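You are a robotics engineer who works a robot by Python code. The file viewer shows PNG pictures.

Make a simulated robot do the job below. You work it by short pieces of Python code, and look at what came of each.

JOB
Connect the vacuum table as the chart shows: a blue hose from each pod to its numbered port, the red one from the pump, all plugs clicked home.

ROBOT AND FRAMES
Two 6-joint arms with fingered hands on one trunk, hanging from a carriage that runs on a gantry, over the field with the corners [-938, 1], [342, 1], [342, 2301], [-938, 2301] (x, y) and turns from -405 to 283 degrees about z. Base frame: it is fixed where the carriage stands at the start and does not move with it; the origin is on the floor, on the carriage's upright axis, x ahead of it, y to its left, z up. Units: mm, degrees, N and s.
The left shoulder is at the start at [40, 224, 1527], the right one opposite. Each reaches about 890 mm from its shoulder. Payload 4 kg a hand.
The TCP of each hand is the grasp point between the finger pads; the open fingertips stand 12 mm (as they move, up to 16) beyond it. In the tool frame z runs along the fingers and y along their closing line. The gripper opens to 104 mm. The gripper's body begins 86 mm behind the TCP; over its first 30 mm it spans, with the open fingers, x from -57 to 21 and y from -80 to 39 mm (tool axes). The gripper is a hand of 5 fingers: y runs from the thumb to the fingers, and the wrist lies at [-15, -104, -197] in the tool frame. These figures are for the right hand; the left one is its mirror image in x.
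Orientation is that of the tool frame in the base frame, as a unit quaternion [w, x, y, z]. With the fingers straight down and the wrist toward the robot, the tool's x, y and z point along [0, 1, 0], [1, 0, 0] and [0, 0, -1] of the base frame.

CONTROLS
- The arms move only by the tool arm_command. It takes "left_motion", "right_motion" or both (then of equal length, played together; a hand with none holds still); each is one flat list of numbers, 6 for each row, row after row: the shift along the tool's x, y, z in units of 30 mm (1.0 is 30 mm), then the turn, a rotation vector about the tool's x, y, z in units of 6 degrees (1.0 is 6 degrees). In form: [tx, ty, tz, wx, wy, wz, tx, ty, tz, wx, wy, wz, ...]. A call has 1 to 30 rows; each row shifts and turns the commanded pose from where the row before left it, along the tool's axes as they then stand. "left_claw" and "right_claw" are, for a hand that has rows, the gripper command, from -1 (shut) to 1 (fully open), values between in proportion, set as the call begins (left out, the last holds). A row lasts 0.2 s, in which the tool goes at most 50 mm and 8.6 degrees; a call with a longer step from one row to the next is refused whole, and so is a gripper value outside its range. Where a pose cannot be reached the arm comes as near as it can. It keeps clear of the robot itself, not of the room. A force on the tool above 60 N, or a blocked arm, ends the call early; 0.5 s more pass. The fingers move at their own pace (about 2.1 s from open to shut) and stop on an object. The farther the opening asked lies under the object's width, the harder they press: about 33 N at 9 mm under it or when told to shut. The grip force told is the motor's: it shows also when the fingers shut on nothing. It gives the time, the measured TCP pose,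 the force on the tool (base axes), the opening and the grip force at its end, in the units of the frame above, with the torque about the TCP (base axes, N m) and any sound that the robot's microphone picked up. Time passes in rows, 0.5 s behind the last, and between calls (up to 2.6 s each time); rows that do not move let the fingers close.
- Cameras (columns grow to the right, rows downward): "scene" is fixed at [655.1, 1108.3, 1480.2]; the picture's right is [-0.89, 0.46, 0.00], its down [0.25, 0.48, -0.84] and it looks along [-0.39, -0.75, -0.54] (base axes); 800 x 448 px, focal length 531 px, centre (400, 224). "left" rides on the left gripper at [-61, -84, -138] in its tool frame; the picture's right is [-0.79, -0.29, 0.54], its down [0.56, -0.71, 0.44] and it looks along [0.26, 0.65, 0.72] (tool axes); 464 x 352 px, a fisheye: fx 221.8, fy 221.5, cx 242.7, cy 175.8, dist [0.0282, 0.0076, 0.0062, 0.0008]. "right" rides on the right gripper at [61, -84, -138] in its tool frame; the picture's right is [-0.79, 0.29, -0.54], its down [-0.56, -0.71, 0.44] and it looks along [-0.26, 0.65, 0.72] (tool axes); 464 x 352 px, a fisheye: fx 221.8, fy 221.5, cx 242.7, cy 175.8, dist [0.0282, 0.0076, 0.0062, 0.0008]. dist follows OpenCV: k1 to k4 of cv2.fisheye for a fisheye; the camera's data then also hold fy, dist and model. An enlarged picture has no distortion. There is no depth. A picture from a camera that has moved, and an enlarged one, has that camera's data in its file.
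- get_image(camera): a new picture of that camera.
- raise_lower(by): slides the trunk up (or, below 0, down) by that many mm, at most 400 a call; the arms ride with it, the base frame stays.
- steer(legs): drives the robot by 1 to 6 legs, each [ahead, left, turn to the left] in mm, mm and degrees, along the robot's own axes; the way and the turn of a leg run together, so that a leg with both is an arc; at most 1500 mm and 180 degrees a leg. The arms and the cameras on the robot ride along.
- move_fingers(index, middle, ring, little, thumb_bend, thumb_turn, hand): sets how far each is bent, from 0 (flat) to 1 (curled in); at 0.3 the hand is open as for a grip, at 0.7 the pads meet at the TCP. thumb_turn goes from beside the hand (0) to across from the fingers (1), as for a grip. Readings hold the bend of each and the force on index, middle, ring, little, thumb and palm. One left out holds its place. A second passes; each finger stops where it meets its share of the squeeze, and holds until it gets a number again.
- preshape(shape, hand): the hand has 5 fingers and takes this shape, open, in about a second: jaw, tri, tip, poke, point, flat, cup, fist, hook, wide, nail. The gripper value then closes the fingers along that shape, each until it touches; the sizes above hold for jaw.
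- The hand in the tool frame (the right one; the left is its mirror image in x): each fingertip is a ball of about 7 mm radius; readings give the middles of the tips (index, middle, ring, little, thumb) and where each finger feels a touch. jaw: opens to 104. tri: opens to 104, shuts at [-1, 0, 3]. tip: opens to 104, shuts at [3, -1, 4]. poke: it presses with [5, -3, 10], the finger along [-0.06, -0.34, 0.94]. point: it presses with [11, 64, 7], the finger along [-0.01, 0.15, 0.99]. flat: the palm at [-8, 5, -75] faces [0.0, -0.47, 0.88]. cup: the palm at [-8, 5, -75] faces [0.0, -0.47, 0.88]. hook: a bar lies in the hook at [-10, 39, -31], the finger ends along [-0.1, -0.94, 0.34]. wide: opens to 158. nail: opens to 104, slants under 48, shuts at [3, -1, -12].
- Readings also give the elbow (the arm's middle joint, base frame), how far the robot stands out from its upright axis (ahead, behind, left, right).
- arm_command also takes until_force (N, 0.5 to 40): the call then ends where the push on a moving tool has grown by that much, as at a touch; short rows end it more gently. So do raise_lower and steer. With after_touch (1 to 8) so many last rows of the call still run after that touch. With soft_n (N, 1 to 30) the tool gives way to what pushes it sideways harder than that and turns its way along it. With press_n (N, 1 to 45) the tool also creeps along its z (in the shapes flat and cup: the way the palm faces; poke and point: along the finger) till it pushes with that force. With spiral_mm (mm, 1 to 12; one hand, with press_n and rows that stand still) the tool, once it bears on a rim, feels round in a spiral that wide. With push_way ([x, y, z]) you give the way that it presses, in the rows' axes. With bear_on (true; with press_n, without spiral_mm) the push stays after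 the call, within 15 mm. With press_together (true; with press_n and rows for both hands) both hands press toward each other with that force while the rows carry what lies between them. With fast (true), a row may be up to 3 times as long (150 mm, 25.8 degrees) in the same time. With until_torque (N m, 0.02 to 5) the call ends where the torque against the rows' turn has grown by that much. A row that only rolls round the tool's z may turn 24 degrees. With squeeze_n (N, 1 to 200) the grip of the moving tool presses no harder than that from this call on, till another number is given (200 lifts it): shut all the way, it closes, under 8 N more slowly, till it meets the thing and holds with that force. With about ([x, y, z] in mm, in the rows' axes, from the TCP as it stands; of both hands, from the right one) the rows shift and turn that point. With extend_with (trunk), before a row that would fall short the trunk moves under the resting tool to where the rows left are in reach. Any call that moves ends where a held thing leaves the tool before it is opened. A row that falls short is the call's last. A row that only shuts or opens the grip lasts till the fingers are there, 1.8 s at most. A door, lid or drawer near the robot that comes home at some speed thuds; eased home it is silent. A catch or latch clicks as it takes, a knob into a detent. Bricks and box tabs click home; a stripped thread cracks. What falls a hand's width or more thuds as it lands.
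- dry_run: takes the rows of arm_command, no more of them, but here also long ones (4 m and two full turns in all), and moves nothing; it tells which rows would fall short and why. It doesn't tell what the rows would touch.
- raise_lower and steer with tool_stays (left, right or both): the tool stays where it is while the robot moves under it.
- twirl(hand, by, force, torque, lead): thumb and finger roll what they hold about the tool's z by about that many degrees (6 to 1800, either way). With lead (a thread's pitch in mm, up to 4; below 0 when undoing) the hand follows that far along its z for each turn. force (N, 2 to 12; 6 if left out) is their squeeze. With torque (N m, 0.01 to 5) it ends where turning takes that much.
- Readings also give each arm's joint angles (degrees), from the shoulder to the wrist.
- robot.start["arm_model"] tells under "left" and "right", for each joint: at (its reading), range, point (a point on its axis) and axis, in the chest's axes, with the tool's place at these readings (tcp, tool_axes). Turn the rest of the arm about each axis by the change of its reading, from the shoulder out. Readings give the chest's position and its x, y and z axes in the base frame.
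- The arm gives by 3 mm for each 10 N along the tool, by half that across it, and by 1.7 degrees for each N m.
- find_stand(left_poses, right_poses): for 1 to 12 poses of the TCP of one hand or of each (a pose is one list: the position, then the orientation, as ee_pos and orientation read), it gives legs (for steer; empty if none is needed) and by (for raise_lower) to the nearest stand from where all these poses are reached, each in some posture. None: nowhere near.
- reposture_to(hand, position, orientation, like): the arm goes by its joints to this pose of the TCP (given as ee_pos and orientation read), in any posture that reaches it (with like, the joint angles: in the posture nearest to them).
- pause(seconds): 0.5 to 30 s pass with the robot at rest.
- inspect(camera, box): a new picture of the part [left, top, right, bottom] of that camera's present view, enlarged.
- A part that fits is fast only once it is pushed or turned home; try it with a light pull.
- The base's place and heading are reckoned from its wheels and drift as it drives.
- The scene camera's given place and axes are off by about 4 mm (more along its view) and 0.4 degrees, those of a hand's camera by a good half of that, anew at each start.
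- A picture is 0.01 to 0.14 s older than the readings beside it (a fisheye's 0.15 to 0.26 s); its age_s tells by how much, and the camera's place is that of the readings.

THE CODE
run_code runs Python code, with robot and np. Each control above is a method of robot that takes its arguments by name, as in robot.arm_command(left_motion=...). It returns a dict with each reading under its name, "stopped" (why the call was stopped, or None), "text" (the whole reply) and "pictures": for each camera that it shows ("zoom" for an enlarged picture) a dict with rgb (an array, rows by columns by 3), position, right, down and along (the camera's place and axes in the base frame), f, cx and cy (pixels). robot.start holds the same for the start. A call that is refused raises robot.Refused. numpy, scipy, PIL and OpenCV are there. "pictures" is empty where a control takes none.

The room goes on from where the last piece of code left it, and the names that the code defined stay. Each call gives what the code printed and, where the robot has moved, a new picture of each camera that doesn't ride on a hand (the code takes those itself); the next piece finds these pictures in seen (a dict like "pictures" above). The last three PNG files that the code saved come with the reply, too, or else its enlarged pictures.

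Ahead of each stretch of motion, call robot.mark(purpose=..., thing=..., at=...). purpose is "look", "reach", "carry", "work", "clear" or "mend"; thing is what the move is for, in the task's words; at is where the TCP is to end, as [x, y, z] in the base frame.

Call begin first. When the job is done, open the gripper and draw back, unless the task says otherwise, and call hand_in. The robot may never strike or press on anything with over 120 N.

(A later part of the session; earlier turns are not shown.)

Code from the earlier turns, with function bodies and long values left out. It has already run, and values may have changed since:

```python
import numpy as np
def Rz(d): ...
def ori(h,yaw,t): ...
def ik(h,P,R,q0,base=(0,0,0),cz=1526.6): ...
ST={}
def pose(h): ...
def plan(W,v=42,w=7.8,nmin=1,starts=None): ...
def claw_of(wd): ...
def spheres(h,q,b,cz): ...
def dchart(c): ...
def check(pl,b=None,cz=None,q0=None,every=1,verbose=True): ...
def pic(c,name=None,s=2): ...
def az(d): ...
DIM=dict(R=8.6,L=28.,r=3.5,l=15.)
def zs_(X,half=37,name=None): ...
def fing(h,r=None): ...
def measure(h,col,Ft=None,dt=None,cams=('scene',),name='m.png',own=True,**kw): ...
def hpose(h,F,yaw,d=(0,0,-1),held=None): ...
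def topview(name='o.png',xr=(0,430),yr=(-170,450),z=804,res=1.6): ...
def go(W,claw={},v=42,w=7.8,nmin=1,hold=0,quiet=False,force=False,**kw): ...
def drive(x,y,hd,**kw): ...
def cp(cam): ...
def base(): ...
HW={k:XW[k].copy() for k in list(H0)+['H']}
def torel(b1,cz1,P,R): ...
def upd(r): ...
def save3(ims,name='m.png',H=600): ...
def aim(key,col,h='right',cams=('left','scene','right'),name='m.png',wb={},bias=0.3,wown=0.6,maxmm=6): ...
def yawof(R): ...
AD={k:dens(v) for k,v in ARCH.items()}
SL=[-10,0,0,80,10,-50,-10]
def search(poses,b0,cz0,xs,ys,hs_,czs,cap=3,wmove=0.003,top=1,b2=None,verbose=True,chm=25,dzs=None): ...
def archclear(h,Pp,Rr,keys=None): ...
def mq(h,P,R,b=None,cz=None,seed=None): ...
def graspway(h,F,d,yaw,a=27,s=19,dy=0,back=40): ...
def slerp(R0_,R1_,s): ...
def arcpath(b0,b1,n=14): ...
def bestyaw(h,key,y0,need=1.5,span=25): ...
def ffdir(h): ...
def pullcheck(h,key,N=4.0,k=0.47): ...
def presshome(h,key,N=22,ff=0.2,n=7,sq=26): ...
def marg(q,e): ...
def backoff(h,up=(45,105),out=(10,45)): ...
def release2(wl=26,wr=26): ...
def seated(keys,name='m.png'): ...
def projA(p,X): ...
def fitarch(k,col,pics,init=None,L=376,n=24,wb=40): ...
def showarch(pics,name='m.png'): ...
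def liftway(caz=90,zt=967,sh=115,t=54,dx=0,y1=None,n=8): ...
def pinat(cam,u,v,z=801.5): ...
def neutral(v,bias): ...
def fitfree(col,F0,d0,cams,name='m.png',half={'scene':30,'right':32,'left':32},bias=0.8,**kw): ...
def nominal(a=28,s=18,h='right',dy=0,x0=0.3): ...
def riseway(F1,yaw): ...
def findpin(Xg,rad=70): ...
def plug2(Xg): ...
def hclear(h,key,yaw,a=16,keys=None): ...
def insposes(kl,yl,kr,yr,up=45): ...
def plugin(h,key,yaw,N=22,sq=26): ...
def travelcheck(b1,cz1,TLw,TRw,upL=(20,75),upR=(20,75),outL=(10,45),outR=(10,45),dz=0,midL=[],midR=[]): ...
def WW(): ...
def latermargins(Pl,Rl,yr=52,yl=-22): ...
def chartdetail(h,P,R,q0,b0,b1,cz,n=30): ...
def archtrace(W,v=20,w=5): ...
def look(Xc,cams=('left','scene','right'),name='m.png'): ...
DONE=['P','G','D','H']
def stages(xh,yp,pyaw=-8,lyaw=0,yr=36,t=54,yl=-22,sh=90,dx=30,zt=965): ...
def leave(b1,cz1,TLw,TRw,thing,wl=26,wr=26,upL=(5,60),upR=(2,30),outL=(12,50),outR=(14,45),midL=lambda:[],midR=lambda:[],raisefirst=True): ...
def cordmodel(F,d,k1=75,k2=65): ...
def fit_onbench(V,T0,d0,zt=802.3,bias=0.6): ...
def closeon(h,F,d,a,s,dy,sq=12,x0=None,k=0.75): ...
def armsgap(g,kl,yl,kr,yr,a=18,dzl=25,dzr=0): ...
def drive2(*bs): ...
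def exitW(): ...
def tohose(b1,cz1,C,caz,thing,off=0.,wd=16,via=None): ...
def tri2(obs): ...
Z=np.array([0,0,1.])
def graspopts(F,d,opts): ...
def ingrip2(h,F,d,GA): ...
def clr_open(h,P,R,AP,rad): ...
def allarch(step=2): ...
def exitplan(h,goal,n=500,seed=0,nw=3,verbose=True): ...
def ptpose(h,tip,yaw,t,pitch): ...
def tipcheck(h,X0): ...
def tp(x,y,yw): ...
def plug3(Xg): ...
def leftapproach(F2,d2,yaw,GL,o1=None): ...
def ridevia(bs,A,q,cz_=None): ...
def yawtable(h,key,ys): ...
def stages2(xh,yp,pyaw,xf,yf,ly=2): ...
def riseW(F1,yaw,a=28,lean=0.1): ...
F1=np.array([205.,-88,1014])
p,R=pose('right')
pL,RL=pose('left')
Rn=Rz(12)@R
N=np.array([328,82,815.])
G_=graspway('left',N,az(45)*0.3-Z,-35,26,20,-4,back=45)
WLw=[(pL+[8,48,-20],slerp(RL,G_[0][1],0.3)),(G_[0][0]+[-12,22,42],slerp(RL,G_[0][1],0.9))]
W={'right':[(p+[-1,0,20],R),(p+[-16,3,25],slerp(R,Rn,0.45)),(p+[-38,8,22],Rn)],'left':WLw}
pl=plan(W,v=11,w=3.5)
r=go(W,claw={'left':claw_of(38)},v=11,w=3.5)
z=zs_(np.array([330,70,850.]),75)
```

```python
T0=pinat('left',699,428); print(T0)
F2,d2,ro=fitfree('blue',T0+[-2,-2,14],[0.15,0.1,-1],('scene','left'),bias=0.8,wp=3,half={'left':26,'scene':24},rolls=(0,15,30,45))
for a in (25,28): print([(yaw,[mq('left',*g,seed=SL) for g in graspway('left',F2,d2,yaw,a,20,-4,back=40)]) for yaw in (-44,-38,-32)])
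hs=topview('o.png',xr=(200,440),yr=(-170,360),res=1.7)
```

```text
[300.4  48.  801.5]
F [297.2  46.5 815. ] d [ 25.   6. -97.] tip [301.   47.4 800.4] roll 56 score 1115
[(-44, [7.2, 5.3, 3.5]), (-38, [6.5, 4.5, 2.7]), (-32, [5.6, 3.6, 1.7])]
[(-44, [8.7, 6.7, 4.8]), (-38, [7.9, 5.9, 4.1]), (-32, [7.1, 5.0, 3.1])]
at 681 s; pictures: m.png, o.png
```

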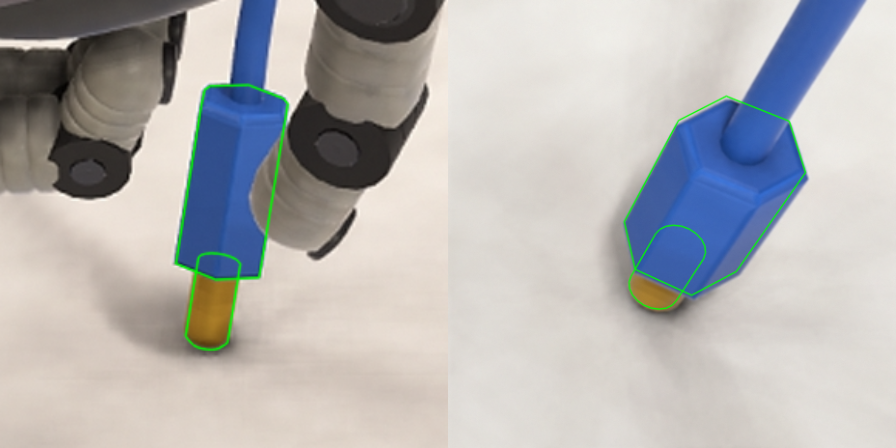

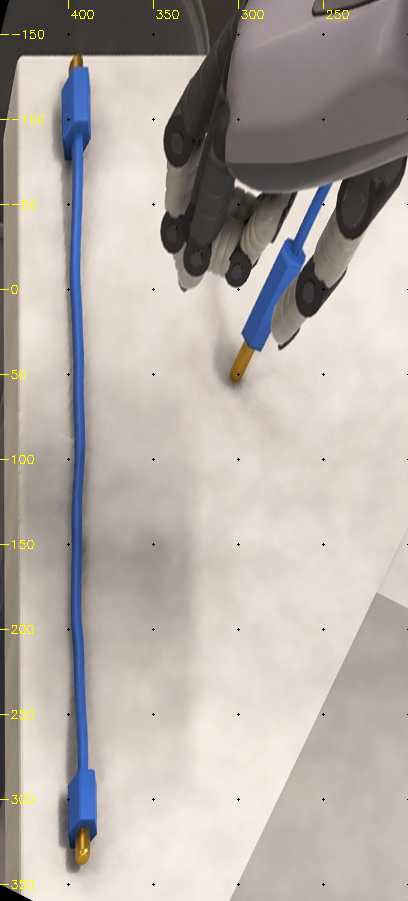

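```python
GL=(26,20,-4); F2=F2+[0,0,1]
G_=graspway('left',F2,d2,-37,*GL,back=42); W={'left':G_}; check(plan(W,v=20,w=5))
robot.mark(purpose='reach',thing='blue hose plug for pod A',at=[float(x) for x in G_[-1][0]])
r=go(W,v=20,w=5)
fits=ingrip2('left',F2,d2,GL)
```

```text
left ikerr 0.0 chart (89, 'elbow', 8) qend [  7.  -8.   0.  64.  41. -36. -49.] maxdq 6.0 j2min -8.0 j6 -48.0 -36.0
8 rows, t 683.5
left pos [292.4, 45.6, 839.8] F [-0.5, -0.4, 0.4] M [-0.01, 0.0, -0.01] w 38.7 g 0.1
left F [293.3  44.2 816.5] d [ 30.  -0. -95.] roll 54 err [-3.1 -3.9  0.8]
right F [297.3  42.7 814.7] d [ 38.  40. -83.] roll 0 err [-7.3  2.9  8. ]
at 683 s; pictures: scene, m.png
```

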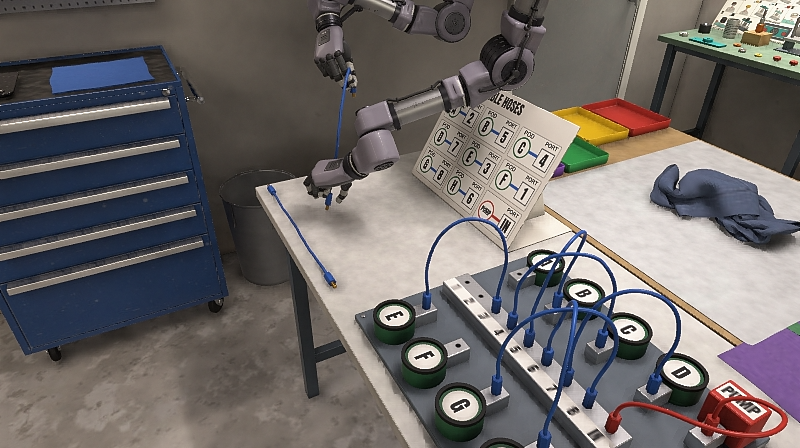

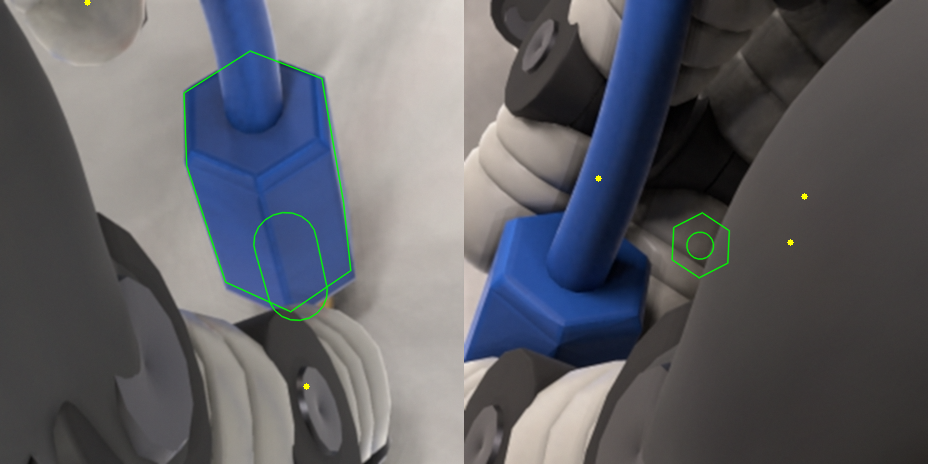

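```python
F2,d2=fits[0]
r=closeon('left',F2,d2,*GL,x0=-0.6,k=0.85)
look(pose('left')[0]-[0,0,8],cams=('left','scene'))
cz=ST['chest position'][2]
for yl,yr in ((10,75),(15,80),(20,88),(5,70),(15,90)):
    print('==',yl,yr,end=' ')
    g=search(insposes('A',yl,'p2',yr),base(),cz,np.arange(-360,0,20),np.arange(45,320,20),np.arange(30,70,5),[1505,1535,1565,1595],verbose=False)
    if g is not None: print('   arms',armsgap(g,'A',yl,'p2',yr))
```

```text
shift [-3.4 -3.3  0.7]
left pos [287.8, 45.9, 838.9] F [-0.3, 0.0, 0.3] M [0.02, 0.02, 0.01] w 9.8 g 9.4
left bend [0.68, 0.67, 0.98, 0.99, 0.65, 1.0] ff [3.1, 4.9, 0.0, 0.0, 7.6, 0.1] tips [-5.6, 10.5, 3.7] [-0.7, -12.6, 2.3] touch [[-2.6, 6.4, 2.1], [7.9, 5.7, 4.0], None, None, [2.4, -7.8, 2.2]]
== 10 75 stand [-180.   65.   55. 1505.] margins [ 3.8  1.3 -0.9 -2.5 -0.7 -2.9] chart 25 arch 70
   arms (49, 'index', 'palm')
== 15 80 stand [-160.   45.   60. 1505.] margins [-0.3  0.7 -2.  -2.2  1.6 -0.8] chart 30 arch 74
   arms (51, 'index', 'palm')
== 20 88 stand [-120.   85.   60. 1535.] margins [ 1.9 -0.2 -2.7 -1.2 -0.  -2.6] chart 38 arch 88
   arms (54, 'index', 'palm')
== 5 70 stand [-200.   85.   55. 1505.] margins [-0.6 -0.3 -2.9  4.2 -0.3 -2.7] chart 31 arch 57
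   arms (45, 'index', 'thumb')
== 15 90 stand [-100.   65.   65. 1535.] margins [-1.7  0.6 -1.8  1.4  1.4 -1.3] chart 48 arch 74
   arms (53, 'index', 'palm')
at 685 s; pictures: scene, m.png
```

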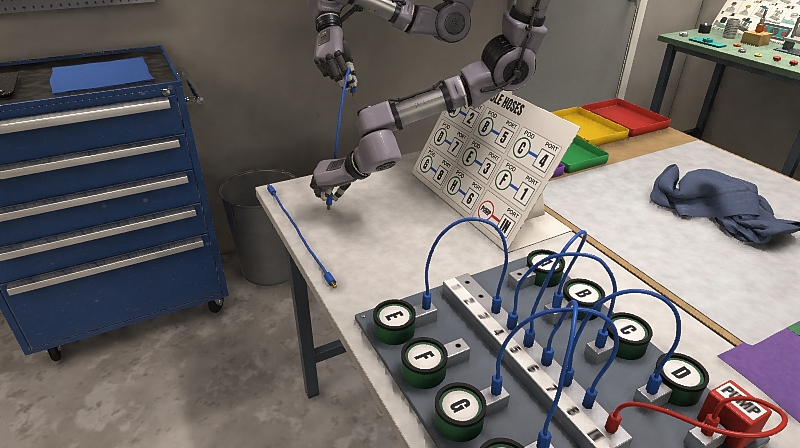

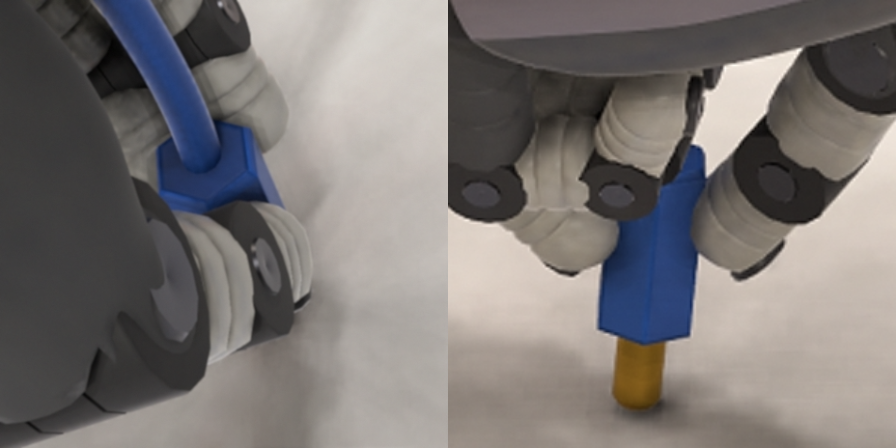

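```python
def insposes(kl,yl,kr,yr,up=40):
    return [(h,*hpose(h,HW[k]+[0,0,dz],y,held=hd)) for h,k,y in (('left',kl,yl),('right',kr,yr)) for dz,hd in ((-5,nominal(20,20,h,-5)),(up,nominal(17,20,h,-5)),(18,nominal(10,20,h,-5,x0=-3)))]
for yl,yr in ((5,80),(10,85),(15,90),(5,90),(20,92),(0,85)):
    print('==',yl,yr,end=' ')
    g=search(insposes('A',yl,'p2',yr),base(),cz,np.arange(-260,-20,10),np.arange(5,160,15),np.arange(47.5,75,2.5),[1490,1505,1520,1535,1550],verbose=False,wmove=0.001)
    if g is not None: print('   arms',armsgap(g,'A',yl,'p2',yr,a=12))
```

```text
== 5 80 stand [-190.    50.    57.5 1490. ] margins [ 1.1  1.7 -0.8  0.9  3.1  0.4] chart 27 arch 68
   arms (43, 'index', 'palm')
== 10 85 stand [-140.    20.    62.5 1490. ] margins [-0.4  1.8  0.4  1.9  2.1 -0.5] chart 28 arch 73
   arms (44, 'index', 'palm')
== 15 90 stand [-110.   20.   65. 1505.] margins [ 1.9  2.6  0.3 -0.4  2.2 -0.5] chart 35 arch 82
   arms (45, 'index', 'palm')
== 5 90 stand [-140.    35.    62.5 1490. ] margins [-0.5  1.9  0.1  3.1  3.2  0.3] chart 28 arch 64
   arms (45, 'index', 'palm')
== 20 92 stand [-100.   20.   65. 1505.] margins [ 1.6  1.6 -0.3 -0.8  1.6 -1. ] chart 30 arch 95
   arms (45, 'index', 'palm')
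== 0 85 stand [-170.    50.    57.5 1490. ] margins [ 1.   1.5 -0.1 -0.1  2.2 -0.6] chart 24 arch 58
   arms (45, 'index', 'palm')
at 685 s; pictures: none, as the robot has not moved
```

```python
yl,yr=12,88; b1=(-112,20,65); cz1=1505.; czD=1550.; via=(-165,75,22)
EL=hpose('left',HW['A']+[-25,-30,52],yl); ER=hpose('right',HW['p2']+[-2,-55,52],yr)
A={'left':torel(b1,cz1,*EL),'right':torel(b1,cz1,*ER)}; print({h:A[h][0] for h in A})
pL,RL=pose('left'); W={'left':[(pL+[0,6,28],RL),A['left']],'right':[A['right']]}
pl=plan(W,v=22,w=5); q=check(pl); print({h:min(mq(h,P,R_) for P,R_ in zip(*pl[h])) for h in pl}); ridevia([b1],A,q,czD); print('--'); ridevia([via,b1],A,q,czD)
for h in A: print(h,min((round(dchart(c)-r_),t) for c,r_,t in spheres(h,q[h],b1,cz1)))
```

```text
{'left': array([268.3,  19.9, 911.7]), 'right': array([ 284.7, -105.9,  910.7])}
left ikerr 0.0 chart (70, 'elbow', 3) qend [ 18.  -9.   0.  66.  37. -75. -52.] maxdq 6.0 j2min -9.0 j6 -75.0 -36.0
right ikerr 0.0 chart (53, 'wrist', 0) qend [ 12.  -7.   0.  71.  36. -53. -31.] maxdq 7.0 j2min -10.0 j6 -112.0 -53.0
arms (67, 'index', 'index', 9)
{'left': 1.9, 'right': 0.1}
left chart 80 arches (57, 'E', 'hand') path [[268, 20], [278, 155], [240, 286], [160, 395], [47, 470]]
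right chart 136 arches (21, 'E', 'hand') path [[285, -106], [336, 43], [334, 200], [277, 347], [174, 466]]
base min y 20 max x -112
--
left chart 135 arches (88, 'E', 'hand') path [[268, 20], [283, 89], [286, 159], [278, 228], [259, 296]]
right chart 128 arches (276, 'E', 'hand') path [[285, -106], [320, -33], [342, 45], [352, 125], [348, 206]]
base min y 75 max x -165
left chart 80 arches (47, 'E', 'hand') path [[259, 296], [219, 354], [169, 403], [111, 442], [47, 470]]
right chart 135 arches (21, 'E', 'hand') path [[348, 206], [324, 282], [286, 352], [235, 414], [174, 466]]
base min y 20 max x -112
left (35, 'elbow')
right (178, 'wrist')
at 685 s; pictures: none, as the robot has not moved
```

```python
EL=hpose('left',HW['A']+[-27,-40,52],yl); ER=hpose('right',HW['p2']+[-4,-68,52],yr)
A={'left':torel(b1,cz1,*EL),'right':torel(b1,cz1,*ER)}
W={'left':[(pL+[0,6,28],RL),A['left']],'right':[A['right']]}
pl=plan(W,v=22,w=5); q=check(pl); ridevia([b1],A,q,czD)
robot.mark(purpose='carry',thing='blue hose for pod A and port 2',at=[float(x) for x in ER[0]])
r=go(W,v=22,w=5); fing('left',r); fing('right',r)
r=upd(robot.raise_lower(by=float(czD-ST['chest position'][2])))
r=drive(*b1)
for h in A: print(h,min((round(dchart(c)-r_),t) for c,r_,t in spheres(h,np.array(ST[h+'_joint angles']),base(),cz1)),archclear(h,[pose(h)[0]-[0,0,45]],[pose(h)[1]]))
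fing('left',r); fing('right',r)
F,d=measure('right','blue',cams=('left','scene'),bias=0.3,wp=4,name='m.png')
F,d=measure('left','blue',cams=('right','scene'),bias=0.3,wp=4,name='a.png')
```

```text
left ikerr 0.0 chart (70, 'elbow', 3) qend [ 16.  -9.   0.  69.  37. -75. -51.] maxdq 6.0 j2min -9.0 j6 -75.0 -36.0
right ikerr 0.0 chart (53, 'wrist', 0) qend [ 10.  -7.   0.  74.  36. -54. -31.] maxdq 6.0 j2min -10.0 j6 -112.0 -54.0
arms (67, 'index', 'index', 9)
left chart 77 arches (67, 'E', 'hand') path [[258, 20], [268, 152], [232, 279], [155, 386], [45, 460]]
right chart 134 arches (33, 'E', 'hand') path [[272, -106], [324, 38], [324, 192], [271, 336], [172, 453]]
base min y 20 max x -112
11 rows, t 688.2
left pos [260.8, 18.2, 912.1] F [-0.1, 0.4, 0.2] M [-0.04, 0.02, 0.01] w 9.2 g 12.1
right pos [273.2, -106.5, 910.0] F [-0.7, 0.2, -0.8] M [0.06, 0.0, -0.02] w 8.3 g 8.4
left bend [0.69, 0.68, 1.0, 1.0, 0.66, 1.0] ff [4.2, 6.5, 0.0, 0.0, 10.4, 0.1] tips [-6.7, 8.8, 2.6] [0.3, -12.1, 3.7] touch [[-2.8, 6.4, 1.7], [7.7, 6.2, 4.0], None, None, [0.4, -8.5, 2.1]]
right bend [0.69, 0.67, 1.0, 1.0, 0.66, 1.0] ff [3.4, 5.6, 0.1, 0.0, 7.9, 0.0] tips [6.0, 10.6, 3.1] [0.3, -12.5, 3.1] touch [[4.0, 5.4, 2.1], [-8.3, 4.2, 5.3], None, None, [-2.4, -7.8, 3.1]]
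left pos [42.9, 463.2, 959.7] F [-0.4, 0.4, 0.0] M [-0.01, 0.01, 0.06] w 9.0 g 11.8
right pos [169.5, 456.5, 959.5] F [0.1, -0.1, -1.1] M [-0.01, -0.01, 0.04] w 7.9 g 7.5
t 693.5 base [-108.3, 18.3, 65.8] [-109.5, 20.2, 1549.7]
left (33, 'elbow') (66, 'B', 0)
right (177, 'wrist') (26, 'E', 0)
left bend [0.7, 0.68, 1.0, 1.0, 0.66, 1.0] ff [3.6, 7.7, 0.1, 0.0, 10.3, 0.0] tips [-6.7, 8.8, 2.6] [0.3, -12.1, 3.7] touch [[-3.2, 5.3, 1.9], [9.4, 5.7, 4.0], None, None, [1.8, -6.5, 1.8]]
right bend [0.69, 0.68, 1.0, 1.0, 0.66, 1.0] ff [3.0, 6.0, 0.0, 0.0, 7.8, 0.0] tips [6.0, 10.6, 3.1] [0.7, -11.9, 3.0] touch [[3.9, 6.0, 2.1], [-8.5, 6.2, 3.2], None, None, [-1.7, -6.8, 3.1]]
right F [166.5 458.2 937. ] d [-15.   4. -99.] tip [164.3 458.9 922. ] | tool F [-6.5 -1.5 21.8] d [-27. -10.  96.] a=15.7 roll 21 score 843
left F [ 42.6 460.7 935.1] d [  4. -12. -99.] tip [ 43.2 458.8 920. ] | tool F [ 7.1 -2.6 23.6] d [26. -6. 96.] a=14.9 roll 55 score 657
at 697 s; pictures: scene, m.png, a.png
```

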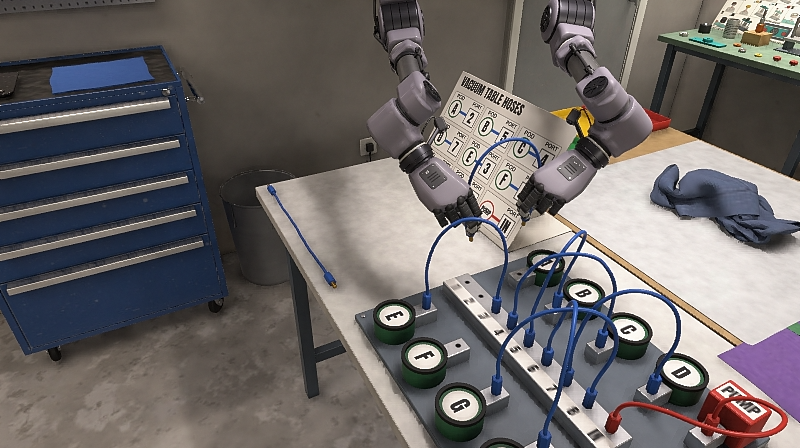

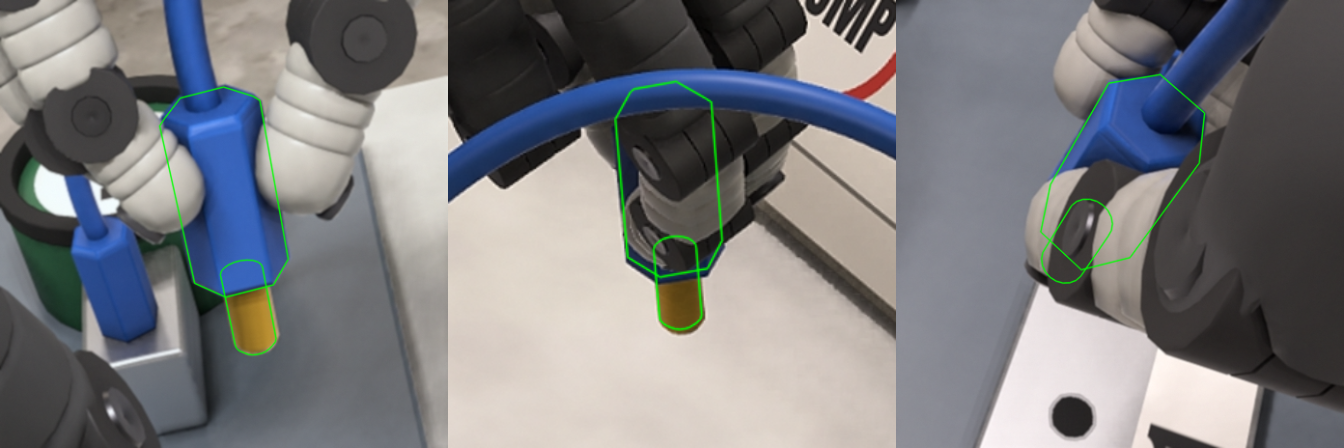

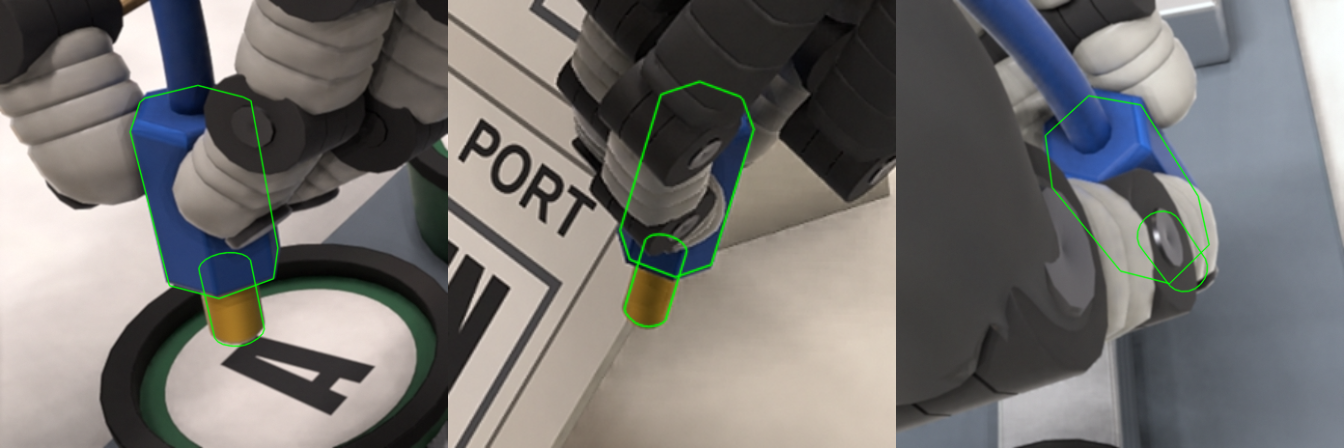

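```python
for cz_ in (1505,1515,1525):
    print(cz_,'R',[(y,[mq('right',*hpose('right',HW['p2']+[0,0,dz],y),cz=cz_) for dz in (22,-7)]) for y in (82,88,94)],'L',[(y,[mq('left',*hpose('left',HW['A']+[0,0,dz],y),cz=cz_) for dz in (25,-7)]) for y in (6,12,18)])
    P,R=hpose('left',HW['A']-[0,0,7],12); q,e,_=ik('left',P,R,ST['left_joint angles'],base(),cz_); print('   chart',min((round(dchart(c)-r_),t) for c,r_,t in spheres('left',q,base(),cz_)))
print([(y,[archclear('right',*[[x] for x in hpose('right',HW['p2']+[0,0,dz],y)])[0] for dz in (30,15,0)]) for y in (82,88,94,100)])
```

```text
1505 R [(82, [-0.1, 2.3]), (88, [2.0, 3.9]), (94, [4.2, 2.1])] L [(6, [4.3, -1.5]), (12, [2.7, 3.7]), (18, [1.0, 3.4])]
   chart (52, 'elbow')
1515 R [(82, [0.6, 3.4]), (88, [2.8, 1.9]), (94, [5.0, -3.6])] L [(6, [5.0, -7.6]), (12, [3.4, 0.9]), (18, [1.7, 4.1])]
   chart (72, 'elbow')
1525 R [(82, [1.4, 1.0]), (88, [3.7, -3.9]), (94, [3.9, -10.3])] L [(6, [3.3, -13.8]), (12, [4.2, -5.6]), (18, [2.4, 1.9])]
   chart (80, 'cam')
[(82, [5, 5, 4]), (88, [4, 4, 3]), (94, [2, 4, 4]), (100, [1, 4, 5])]
at 697 s; pictures: none, as the robot has not moved
```

```python
r=upd(robot.raise_lower(by=float(1505-ST['chest position'][2])))
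yr,yl=90.,12.
W={'right':[hpose('right',HW['p2']+[-1,-20,DIM['l']+17],yr,d=(-0.05,0,-1)),hpose('right',HW['p2']+[0,0,DIM['l']+7],yr)],'left':[hpose('left',HW['A']+[-9,-10,DIM['l']+24],yl),hpose('left',HW['A']+[0,0,DIM['l']+12],yl)]}
q=archtrace(W,v=16,w=4)
robot.mark(purpose='carry',thing='blue hose for pod A and port 2',at=[float(x) for x in W['right'][-1][0]])
r=go(W,v=16,w=4); fing('right',r); fing('left',r)
F,d=aim('p2','blue','right')
```

```text
right ikerr 0.0 chart (177, 'wrist', 0) qend [ 25. -11.   0.  49.  28. -41. -34.] maxdq 5.0 j2min -11.0 j6 -54.0 -41.0
left ikerr 0.0 chart (32, 'elbow', 0) qend [ 25. -11.   0.  52.  33. -63. -57.] maxdq 5.0 j2min -11.0 j6 -75.0 -63.0
arms (51, 'index', 'thumb', 7)
right [(26, 'E'), (21, 'E'), (15, 'E'), (9, 'E'), (10, 'E'), (6, 'E'), (6, 'E'), (4, 'E')]
left [(67, 'B'), (65, 'B'), (61, 'B'), (54, 'B'), (47, 'B'), (39, 'B'), (35, 'B'), (33, 'B')]
7 rows, t 703.1
right pos [176.0, 520.5, 885.2] F [0.9, 0.8, 0.5] M [0.02, 0.04, 0.01] w 6.7 g 8.9
left pos [72.8, 501.7, 891.7] F [-0.1, 1.0, 0.0] M [0.01, -0.04, 0.02] w 8.5 g 11.9
right bend [0.68, 0.67, 1.0, 1.0, 0.67, 1.0] ff [2.8, 6.4, 0.0, 0.0, 8.0, 0.1] tips [6.5, 10.2, 4.4] [-0.2, -12.9, 3.1] touch [[3.3, 6.0, 2.9], [-8.1, 6.2, 4.2], None, None, [-3.3, -7.1, 3.3]]
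left bend [0.69, 0.69, 1.0, 1.0, 0.66, 1.0] ff [3.5, 8.5, 0.0, 0.0, 10.4, 0.0] tips [-6.7, 8.8, 2.6] [-0.8, -12.2, 2.8] touch [[-3.2, 5.0, 2.1], [8.4, 6.6, 4.0], None, None, [0.7, -7.6, 2.8]]
  left hole shift -0.2 -0.5 q 0.67
  scene hole shift -0.1 0.1 q 1.00
  right hole shift -1.4 -0.2 q 0.52 unused
tip-hole [-1.3  0.5  7.3] d [  -8.    1. -100.] | tool F [-6.4 -1.2 22. ] a=10.7 dy -5 score 560
at 704 s; pictures: scene, m.png
```

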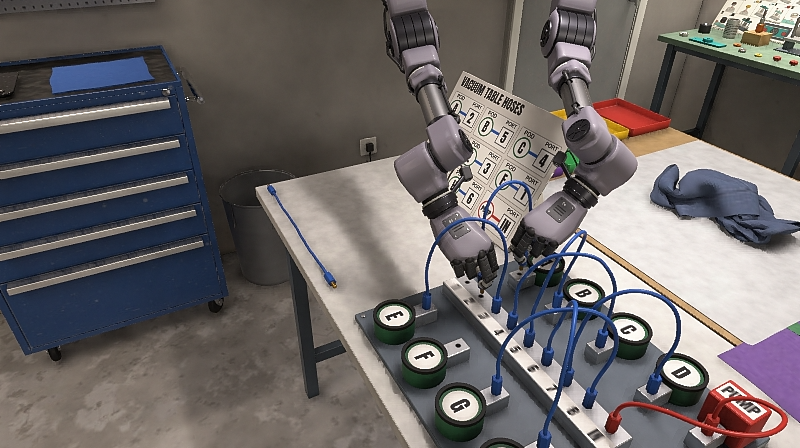

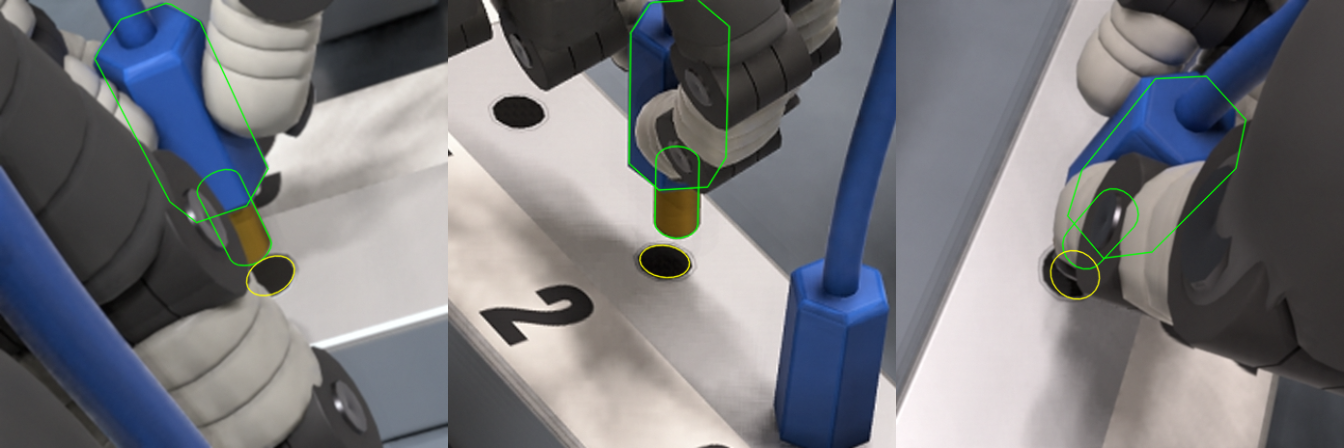

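```python
yawtable('right','p2',(90,93,96))
yy=bestyaw('right','p2',90,need=1.0)
ok=plugin('right','p2',yy); print(ok)
```

```text
right 90 [(-0.2, 3), (0.5, 3), (1.6, 3), (2.3, 3)] lowest 851
right 93 [(0.8, 4), (1.5, 4), (2.7, 4), (3.4, 4)] lowest 851
right 96 [(1.8, 4), (2.5, 5), (3.8, 5), (3.5, 5)] lowest 851
yaw 93 margins [1.0, 2.8]
8 rows, t 706.6
STOPPED: stopped in row 8 (right hand): the force on the tool changed by as much as was asked; the commanded pose now lies on the row's line, as far along as the tool got
right pos [174.7, 519.6, 870.4] F [0.7, 0.3, -2.1] M [0.03, 0.03, 0.02] w 6.8 g 10.6
t 706.6 {'ee_pos': [174.7, 519.6, 870.4], 'contact_force': [0.7, 0.3, -2.1], 'moment': [0.03, 0.03, 0.02], 'gripper_width': 6.8, 'grasp_force': 10.6, 'finger forces': [3.3, 7.5, 0.1, 0.0, 9.4, 0.0]} | heard: None
  rigid model: gap 7.8 axis at hole [ 0.3 -0.7] d [  -1.    0. -100.] moment at hole [2. 5. 2.] Ncm
** heard snap at 708.2
t 708.2 {'ee_pos': [174.4, 521.3, 859.4], 'contact_force': [-2.5, -5.6, 23.2], 'mean force': [-1.31, -4.22, 17.56], 'moment': [0.03, -0.02, 0.02], 'gripper_width': 5.9, 'grasp_force': 26.3, 'finger forces': [11.8, 16.3, 0.1, 0.1, 30.7, 0.0]} | heard: snap
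  rigid model: gap -3.2 axis at hole [0.2 1.1] d [  -0.    1. -100.] moment at hole [16. -3.  3.] Ncm
right bend [0.7, 0.69, 1.0, 1.0, 0.66, 1.0] ff [11.8, 16.3, 0.1, 0.1, 30.7, 0.0] tips [5.6, 8.3, 3.3] [2.5, -10.5, 2.5] touch [[4.2, 5.2, 1.8], [-8.2, 5.5, 4.6], None, None, [0.6, -6.7, 2.6]]
t 709.7 {'ee_pos': [173.8, 519.8, 861.7], 'contact_force': [1.5, 1.9, -6.9], 'mean force': [1.45, 1.84, -4.86], 'moment': [0.11, 0.01, 0.01], 'gripper_width': 5.0, 'grasp_force': 26.1, 'finger forces': [9.9, 16.6, 0.0, 0.0, 21.5, 0.0]} | heard: None
  rose 2.3
True
at 711 s; pictures: scene, a.png
```

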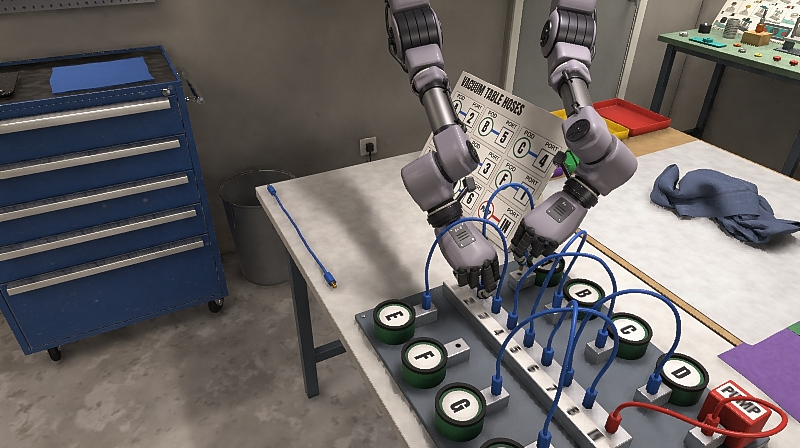

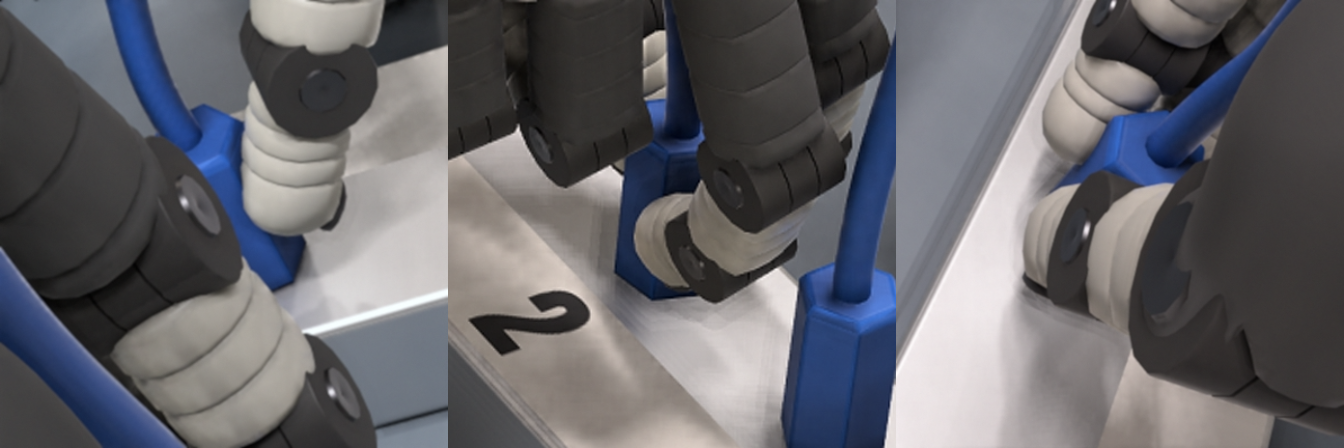

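```python
F,d=measure('left','blue',cams=('right','scene'),bias=0.3,wp=4,name='a.png')
yl=bestyaw('left','A',12,need=1.2); yawtable('left','A',(yl,yl-4))
pR,RR=pose('right'); f=np.array(ST['right_contact_force'])
W={'left':[hpose('left',HW['A']+[0,0,DIM['l']+5.5],yl)],'right':[(pR+f*[0.15,0.15,0.3],RR)]}
check(plan(W,v=6,w=3))
r=go(W,v=6,w=3)
F,d=aim('A','blue','left',cams=('right','scene','left'))
```

```text
left F [ 72.  502.9 866.5] d [   4.   -4. -100.] tip [ 72.6 502.3 851.3] | tool F [ 8.1 -2.4 24.1] d [21. -3. 98.] a=12.4 roll -1 score 614
yaw 9 margins [1.7, 3.4]
left 9.0 [(1.4, 37), (2.1, 35), (3.3, 34), (4.0, 33)] lowest 852
left 5.0 [(2.4, 38), (3.2, 37), (3.9, 35), (2.5, 34)] lowest 852
left ikerr 0.0 chart (48, 'elbow', 0) qend [ 26. -12.   0.  50.  30. -63. -60.] maxdq 2.0 j2min -12.0 j6 -63.0 -63.0
right ikerr 0.0 chart (190, 'cam', 1) qend [ 28. -11.   0.  39.  27. -35. -40.] maxdq 1.0 j2min -12.0 j6 -35.0 -35.0
arms (39, 'index', 'palm', 1)
2 rows, t 715.9
left pos [74.1, 498.9, 885.9] F [-0.1, -1.1, -0.1] M [-0.04, -0.01, -0.02] w 8.4 g 11.7
right pos [174.0, 521.0, 860.1] F [2.3, -0.1, 2.1] M [0.01, -0.04, 0.04] w 5.2 g 23.3
  right hole shift -0.3 -0.5 q 0.72
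  scene hole shift 0.2 0.2 q 0.49
  left hole shift 0.1 1.3 q 0.46 unused
tip-hole [0.6 1.  5.7] d [  -1.    1. -100.] | tool F [ 8.3 -1.5 23.9] a=12.9 dy -2 score 693
at 716 s; pictures: scene, a.png, m.png
```

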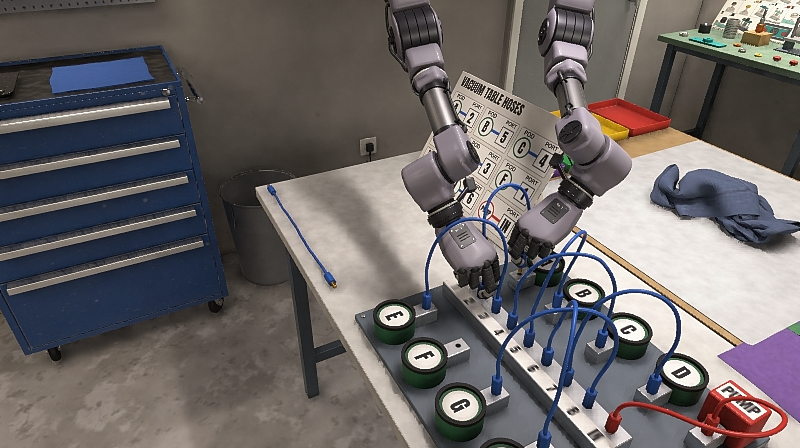

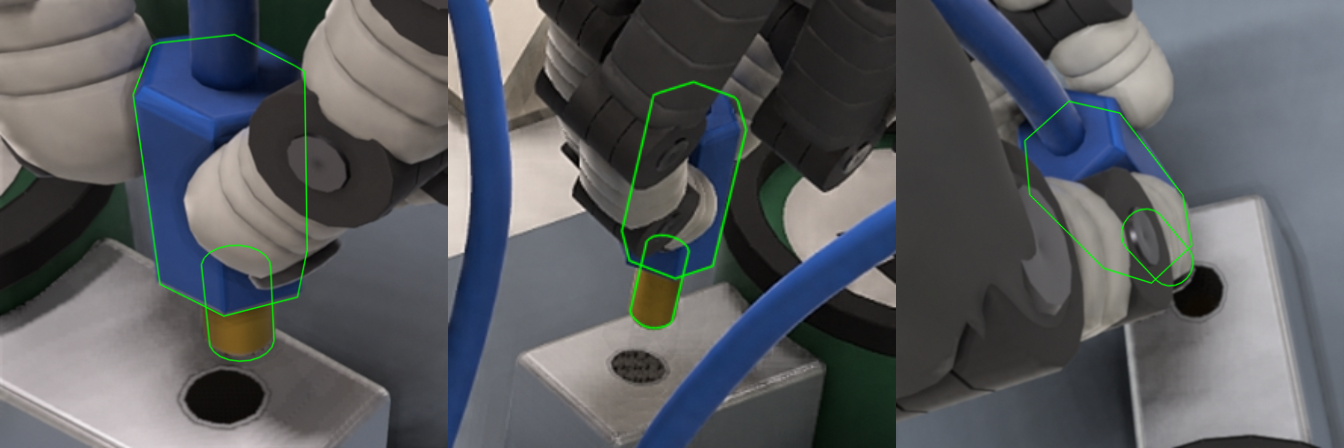

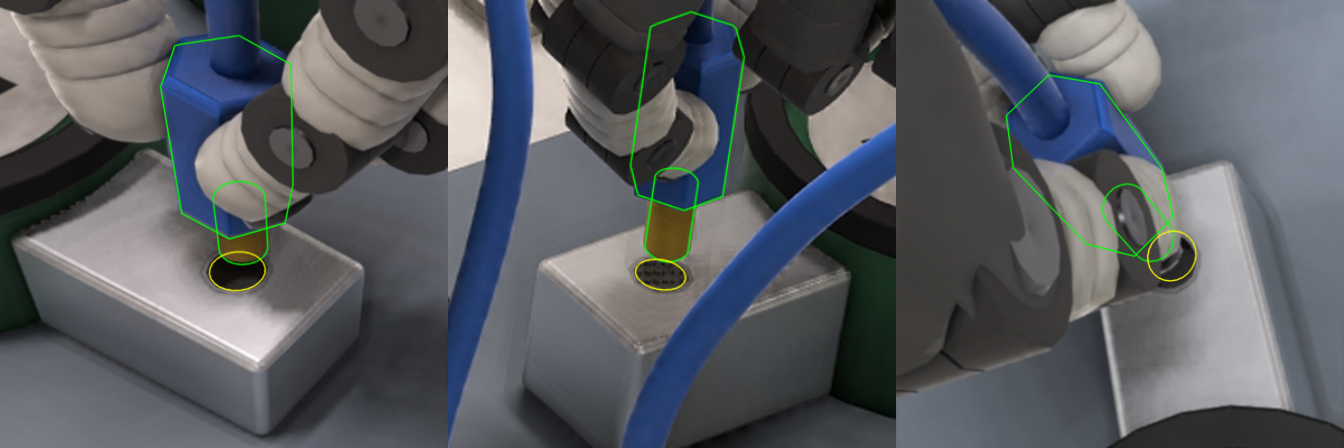

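```python
ok=plugin('left','A',9.); print(ok)
```

```text
6 rows, t 717.6
STOPPED: stopped in row 6 (left hand): the force on the tool changed by as much as was asked; the commanded pose now lies on the row's line, as far along as the tool got
left pos [74.1, 498.5, 873.7] F [0.1, 0.2, -0.8] M [0.02, -0.04, 0.01] w 9.4 g 11.8
t 717.6 {'ee_pos': [74.1, 498.5, 873.7], 'contact_force': [0.1, 0.2, -0.8], 'moment': [0.02, -0.04, 0.01], 'gripper_width': 9.4, 'grasp_force': 11.8, 'finger forces': [3.6, 9.0, 0.0, 0.1, 11.0, 0.0]} | heard: None
  rigid model: gap 8.7 axis at hole [0.5 0.3] d [  -1.    0. -100.] moment at hole [ 1. -3.  1.] Ncm
** heard snap at 719.2
t 719.2 {'ee_pos': [72.8, 498.4, 861.5], 'contact_force': [-1.9, -3.4, 22.6], 'mean force': [-0.24, -0.94, 15.74], 'moment': [0.05, -0.09, 0.0], 'gripper_width': 8.6, 'grasp_force': 26.2, 'finger forces': [11.7, 17.4, 0.0, 0.1, 28.7, 0.0]} | heard: snap
  rigid model: gap -3.5 axis at hole [-0.4  0.1] d [   0.   -0. -100.] moment at hole [  8. -15.  -1.] Ncm
left bend [0.7, 0.68, 1.0, 1.0, 0.66, 1.0] ff [11.7, 17.4, 0.0, 0.1, 28.7, 0.0] tips [-6.3, 8.7, 2.8] [-1.2, -9.9, 2.4] touch [[-4.2, 5.0, 2.4], [8.2, 6.9, 5.7], None, None, [1.6, -5.6, 2.1]]
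t 720.7 {'ee_pos': [71.5, 497.4, 863.3], 'contact_force': [1.7, 1.5, -3.9], 'mean force': [1.02, 1.62, -3.84], 'moment': [0.05, -0.12, -0.02], 'gripper_width': 7.3, 'grasp_force': 26.5, 'finger forces': [10.4, 15.5, 0.0, 0.0, 21.7, 0.0]} | heard: None
  rose 1.8
True
at 721 s; pictures: scene, a.png
```

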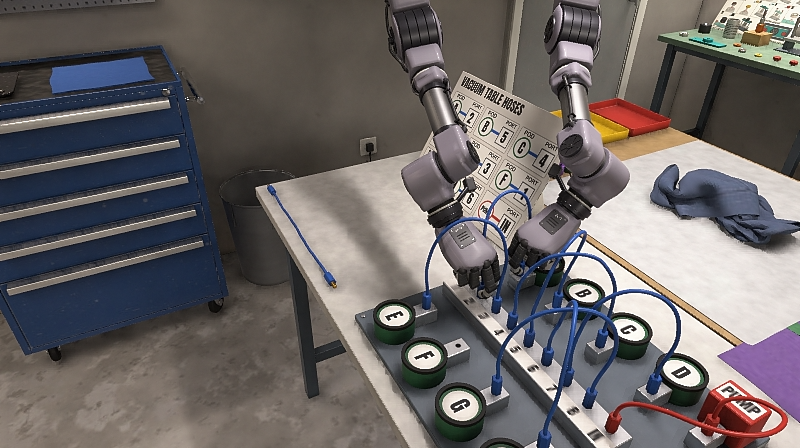

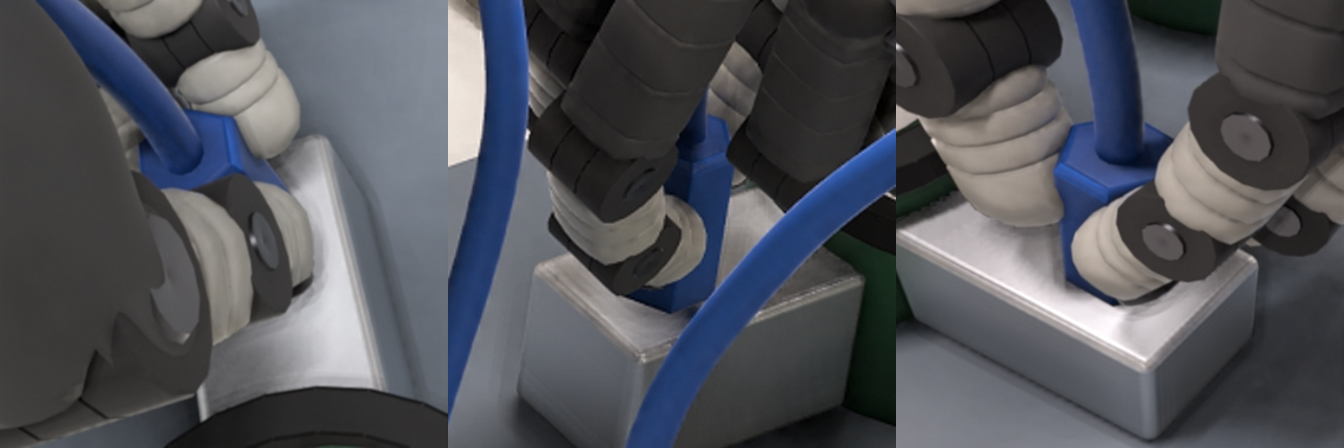

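```python
pics=[cp(c) for c in('scene','left','right')]; fitarch('A','blue',pics); DONE.append('A') if 'A' not in DONE else None; showarch(pics)
for pyaw,xf,yf in ((0,290,40),(-6,290,40),(-6,305,45),(-10,280,30),(0,310,45)):
    print(pyaw,xf,yf,end=' '); g=search(list(stages2(392,145,pyaw,xf,yf).values()),base(),1505,np.arange(-230,-60,10),np.arange(5,160,10),np.arange(-27.5,3,2.5),[1475,1490,1505,1520],chm=25,verbose=False,wmove=0.0005)
```

```text
A cost 48 top [ 118.  489. 1027.] mid [ 118.  489. 1027.]
0 290 40 stand [-190.   95.  -15. 1490.] margins [3.4 1.2 1.5 1.5 2.  1.6] chart 35 arch 251
-6 290 40 stand [-200.  125.  -20. 1490.] margins [5.  1.6 1.6 1.9 1.7 2.5] chart 36 arch 235
-6 305 45 stand [-190.   115.   -17.5 1490. ] margins [3.9 1.9 2.1 3.5 2.  2.5] chart 39 arch 238
-10 280 30 stand [-210.  115.  -20. 1490.] margins [4.7 1.1 1.3 1.9 1.7 2.5] chart 34 arch 240
0 310 45 stand [-180.   115.   -17.5 1490. ] margins [2.6 2.6 2.1 3.1 1.9 2.3] chart 41 arch 237
at 721 s; pictures: m.png
```

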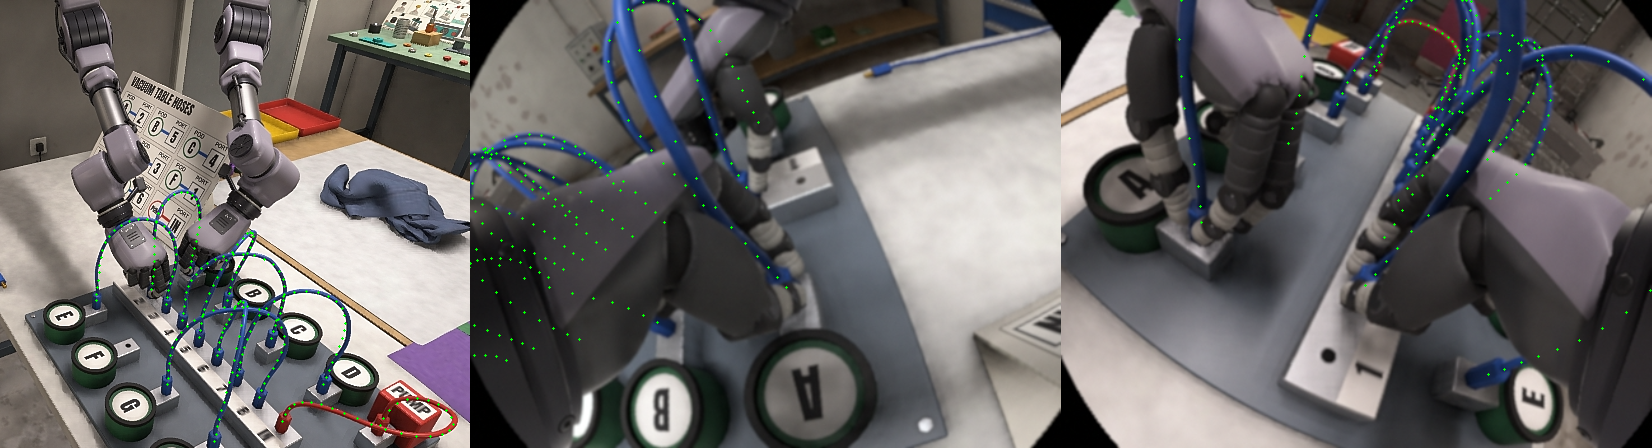

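```python
b1=(-188,112,-17.5); cz1=1490.; czN=ST['chest position'][2]
TLw=(np.array([335,175,1075.]),ori('left',-25,12)); TRw=(np.array([305,-150,975.]),ori('right',14,18))
TL=torel(b1,czN,*TLw); TR=torel(b1,czN,*TRw); print(TL[0],TR[0])
WL=exitplan('left',TL); WR=exitplan('right',TR)
pl=plan({'left':WL,'right':WR},v=24,w=6); q=check(pl); ridevia([b1],{'left':TL,'right':TR},q); ridevia([b1],{'left':TL,'right':TR},q,czN+40)
```

```text
[-110.2  547.3 1075. ] [208.9 478.9 975. ]
left start -2 [[-7.0, 24.0, 22.0], [-30.0, 29.0, 34.0], [-84.0, 48.0, 95.0]] 
  clear [-2, 5, 10, 11, 20, 33, 36, 46, 62, 79, 95, 112, 130, 150, 165, 172] 
  margins 3.7
right start -2 [[8.0, -11.0, 43.0], [25.0, -20.0, 74.0], [29.0, -25.0, 85.0]] 
  clear [-2, -1, 4, -1, -4, -10, -9, -11, -11] 
  margins 0.3
left ikerr 0.0 chart (39, 'elbow', 5) qend [  3.   1.   0. 114.  15. -81.  -1.] maxdq 10.0 j2min -11.0 j6 -81.0 -58.0
right ikerr 0.0 chart (181, 'wrist', 9) qend [ 20.  -7.   0.  75.  26. -71. -28.] maxdq 5.0 j2min -12.0 j6 -71.0 -35.0
arms (46, 'index', 'thumb', 0)
left chart 46 arches (35, 'A', 'hand') path [[-110, 547], [46, 523], [183, 446], [284, 324], [335, 175]]
right chart 87 arches (-11, 'E', 'hand') path [[209, 479], [320, 346], [376, 183], [371, 10], [305, -150]]
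base min y 20 max x -110
left chart 86 arches (74, 'A', 'hand') path [[-110, 547], [46, 523], [183, 446], [284, 324], [335, 175]]
right chart 116 arches (8, 'E', 'hand') path [[209, 479], [320, 346], [376, 183], [371, 10], [305, -150]]
base min y 20 max x -110
at 721 s; pictures: none, as the robot has not moved
```

```python
TRw=(np.array([245,-190,965.]),ori('right',16,18)); TR=torel(b1,czN,*TRw); print(TR[0])
WR=exitplan('right',TR,n=700)
APA=AD['A']; radA=np.where(APA[:,2]<866,7.,3.3)
pl=plan({'right':WR},v=10,w=6)['right']; print([(round(clr_open('right',P,R_,*allarch())),round(clr_open('right',P,R_,APA,radA))) for P,R_ in list(zip(*pl))[:12]])
pl=plan({'left':WL,'right':WR},v=24,w=6); q=check(pl); ridevia([b1],{'left':TL,'right':TR},q)
```

```text
[241.5 414.6 965. ]
right start -2 [[-2.0, -15.0, 4.0], [-4.0, -81.0, 27.0], [9.0, -84.0, 39.0]] 
  clear [-2, -3, -9, 4, 23, 30, 28, 32, 34, 34, 35] 
  margins -0.3
[(-2, -2), (0, -1), (-5, -6), (-14, -14), (-7, -8), (-3, -3), (2, 2), (9, 9), (17, 17), (25, 25), (31, 30), (30, 30)]
left ikerr 0.0 chart (39, 'elbow', 5) qend [  3.   1.   0. 114.  15. -81.  -1.] maxdq 10.0 j2min -11.0 j6 -81.0 -58.0
right ikerr 0.0 chart (161, 'wrist', 7) qend [ 12.   0.   0.  85.  34. -74. -30.] maxdq 6.0 j2min -12.0 j6 -74.0 -35.0
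arms (38, 'index', 'index', 2)
left chart 46 arches (35, 'A', 'hand') path [[-110, 547], [46, 523], [183, 446], [284, 324], [335, 175]]
right chart 118 arches (39, 'E', 'hand') path [[242, 415], [327, 274], [358, 113], [329, -49], [245, -190]]
base min y 20 max x -110
at 721 s; pictures: none, as the robot has not moved
```

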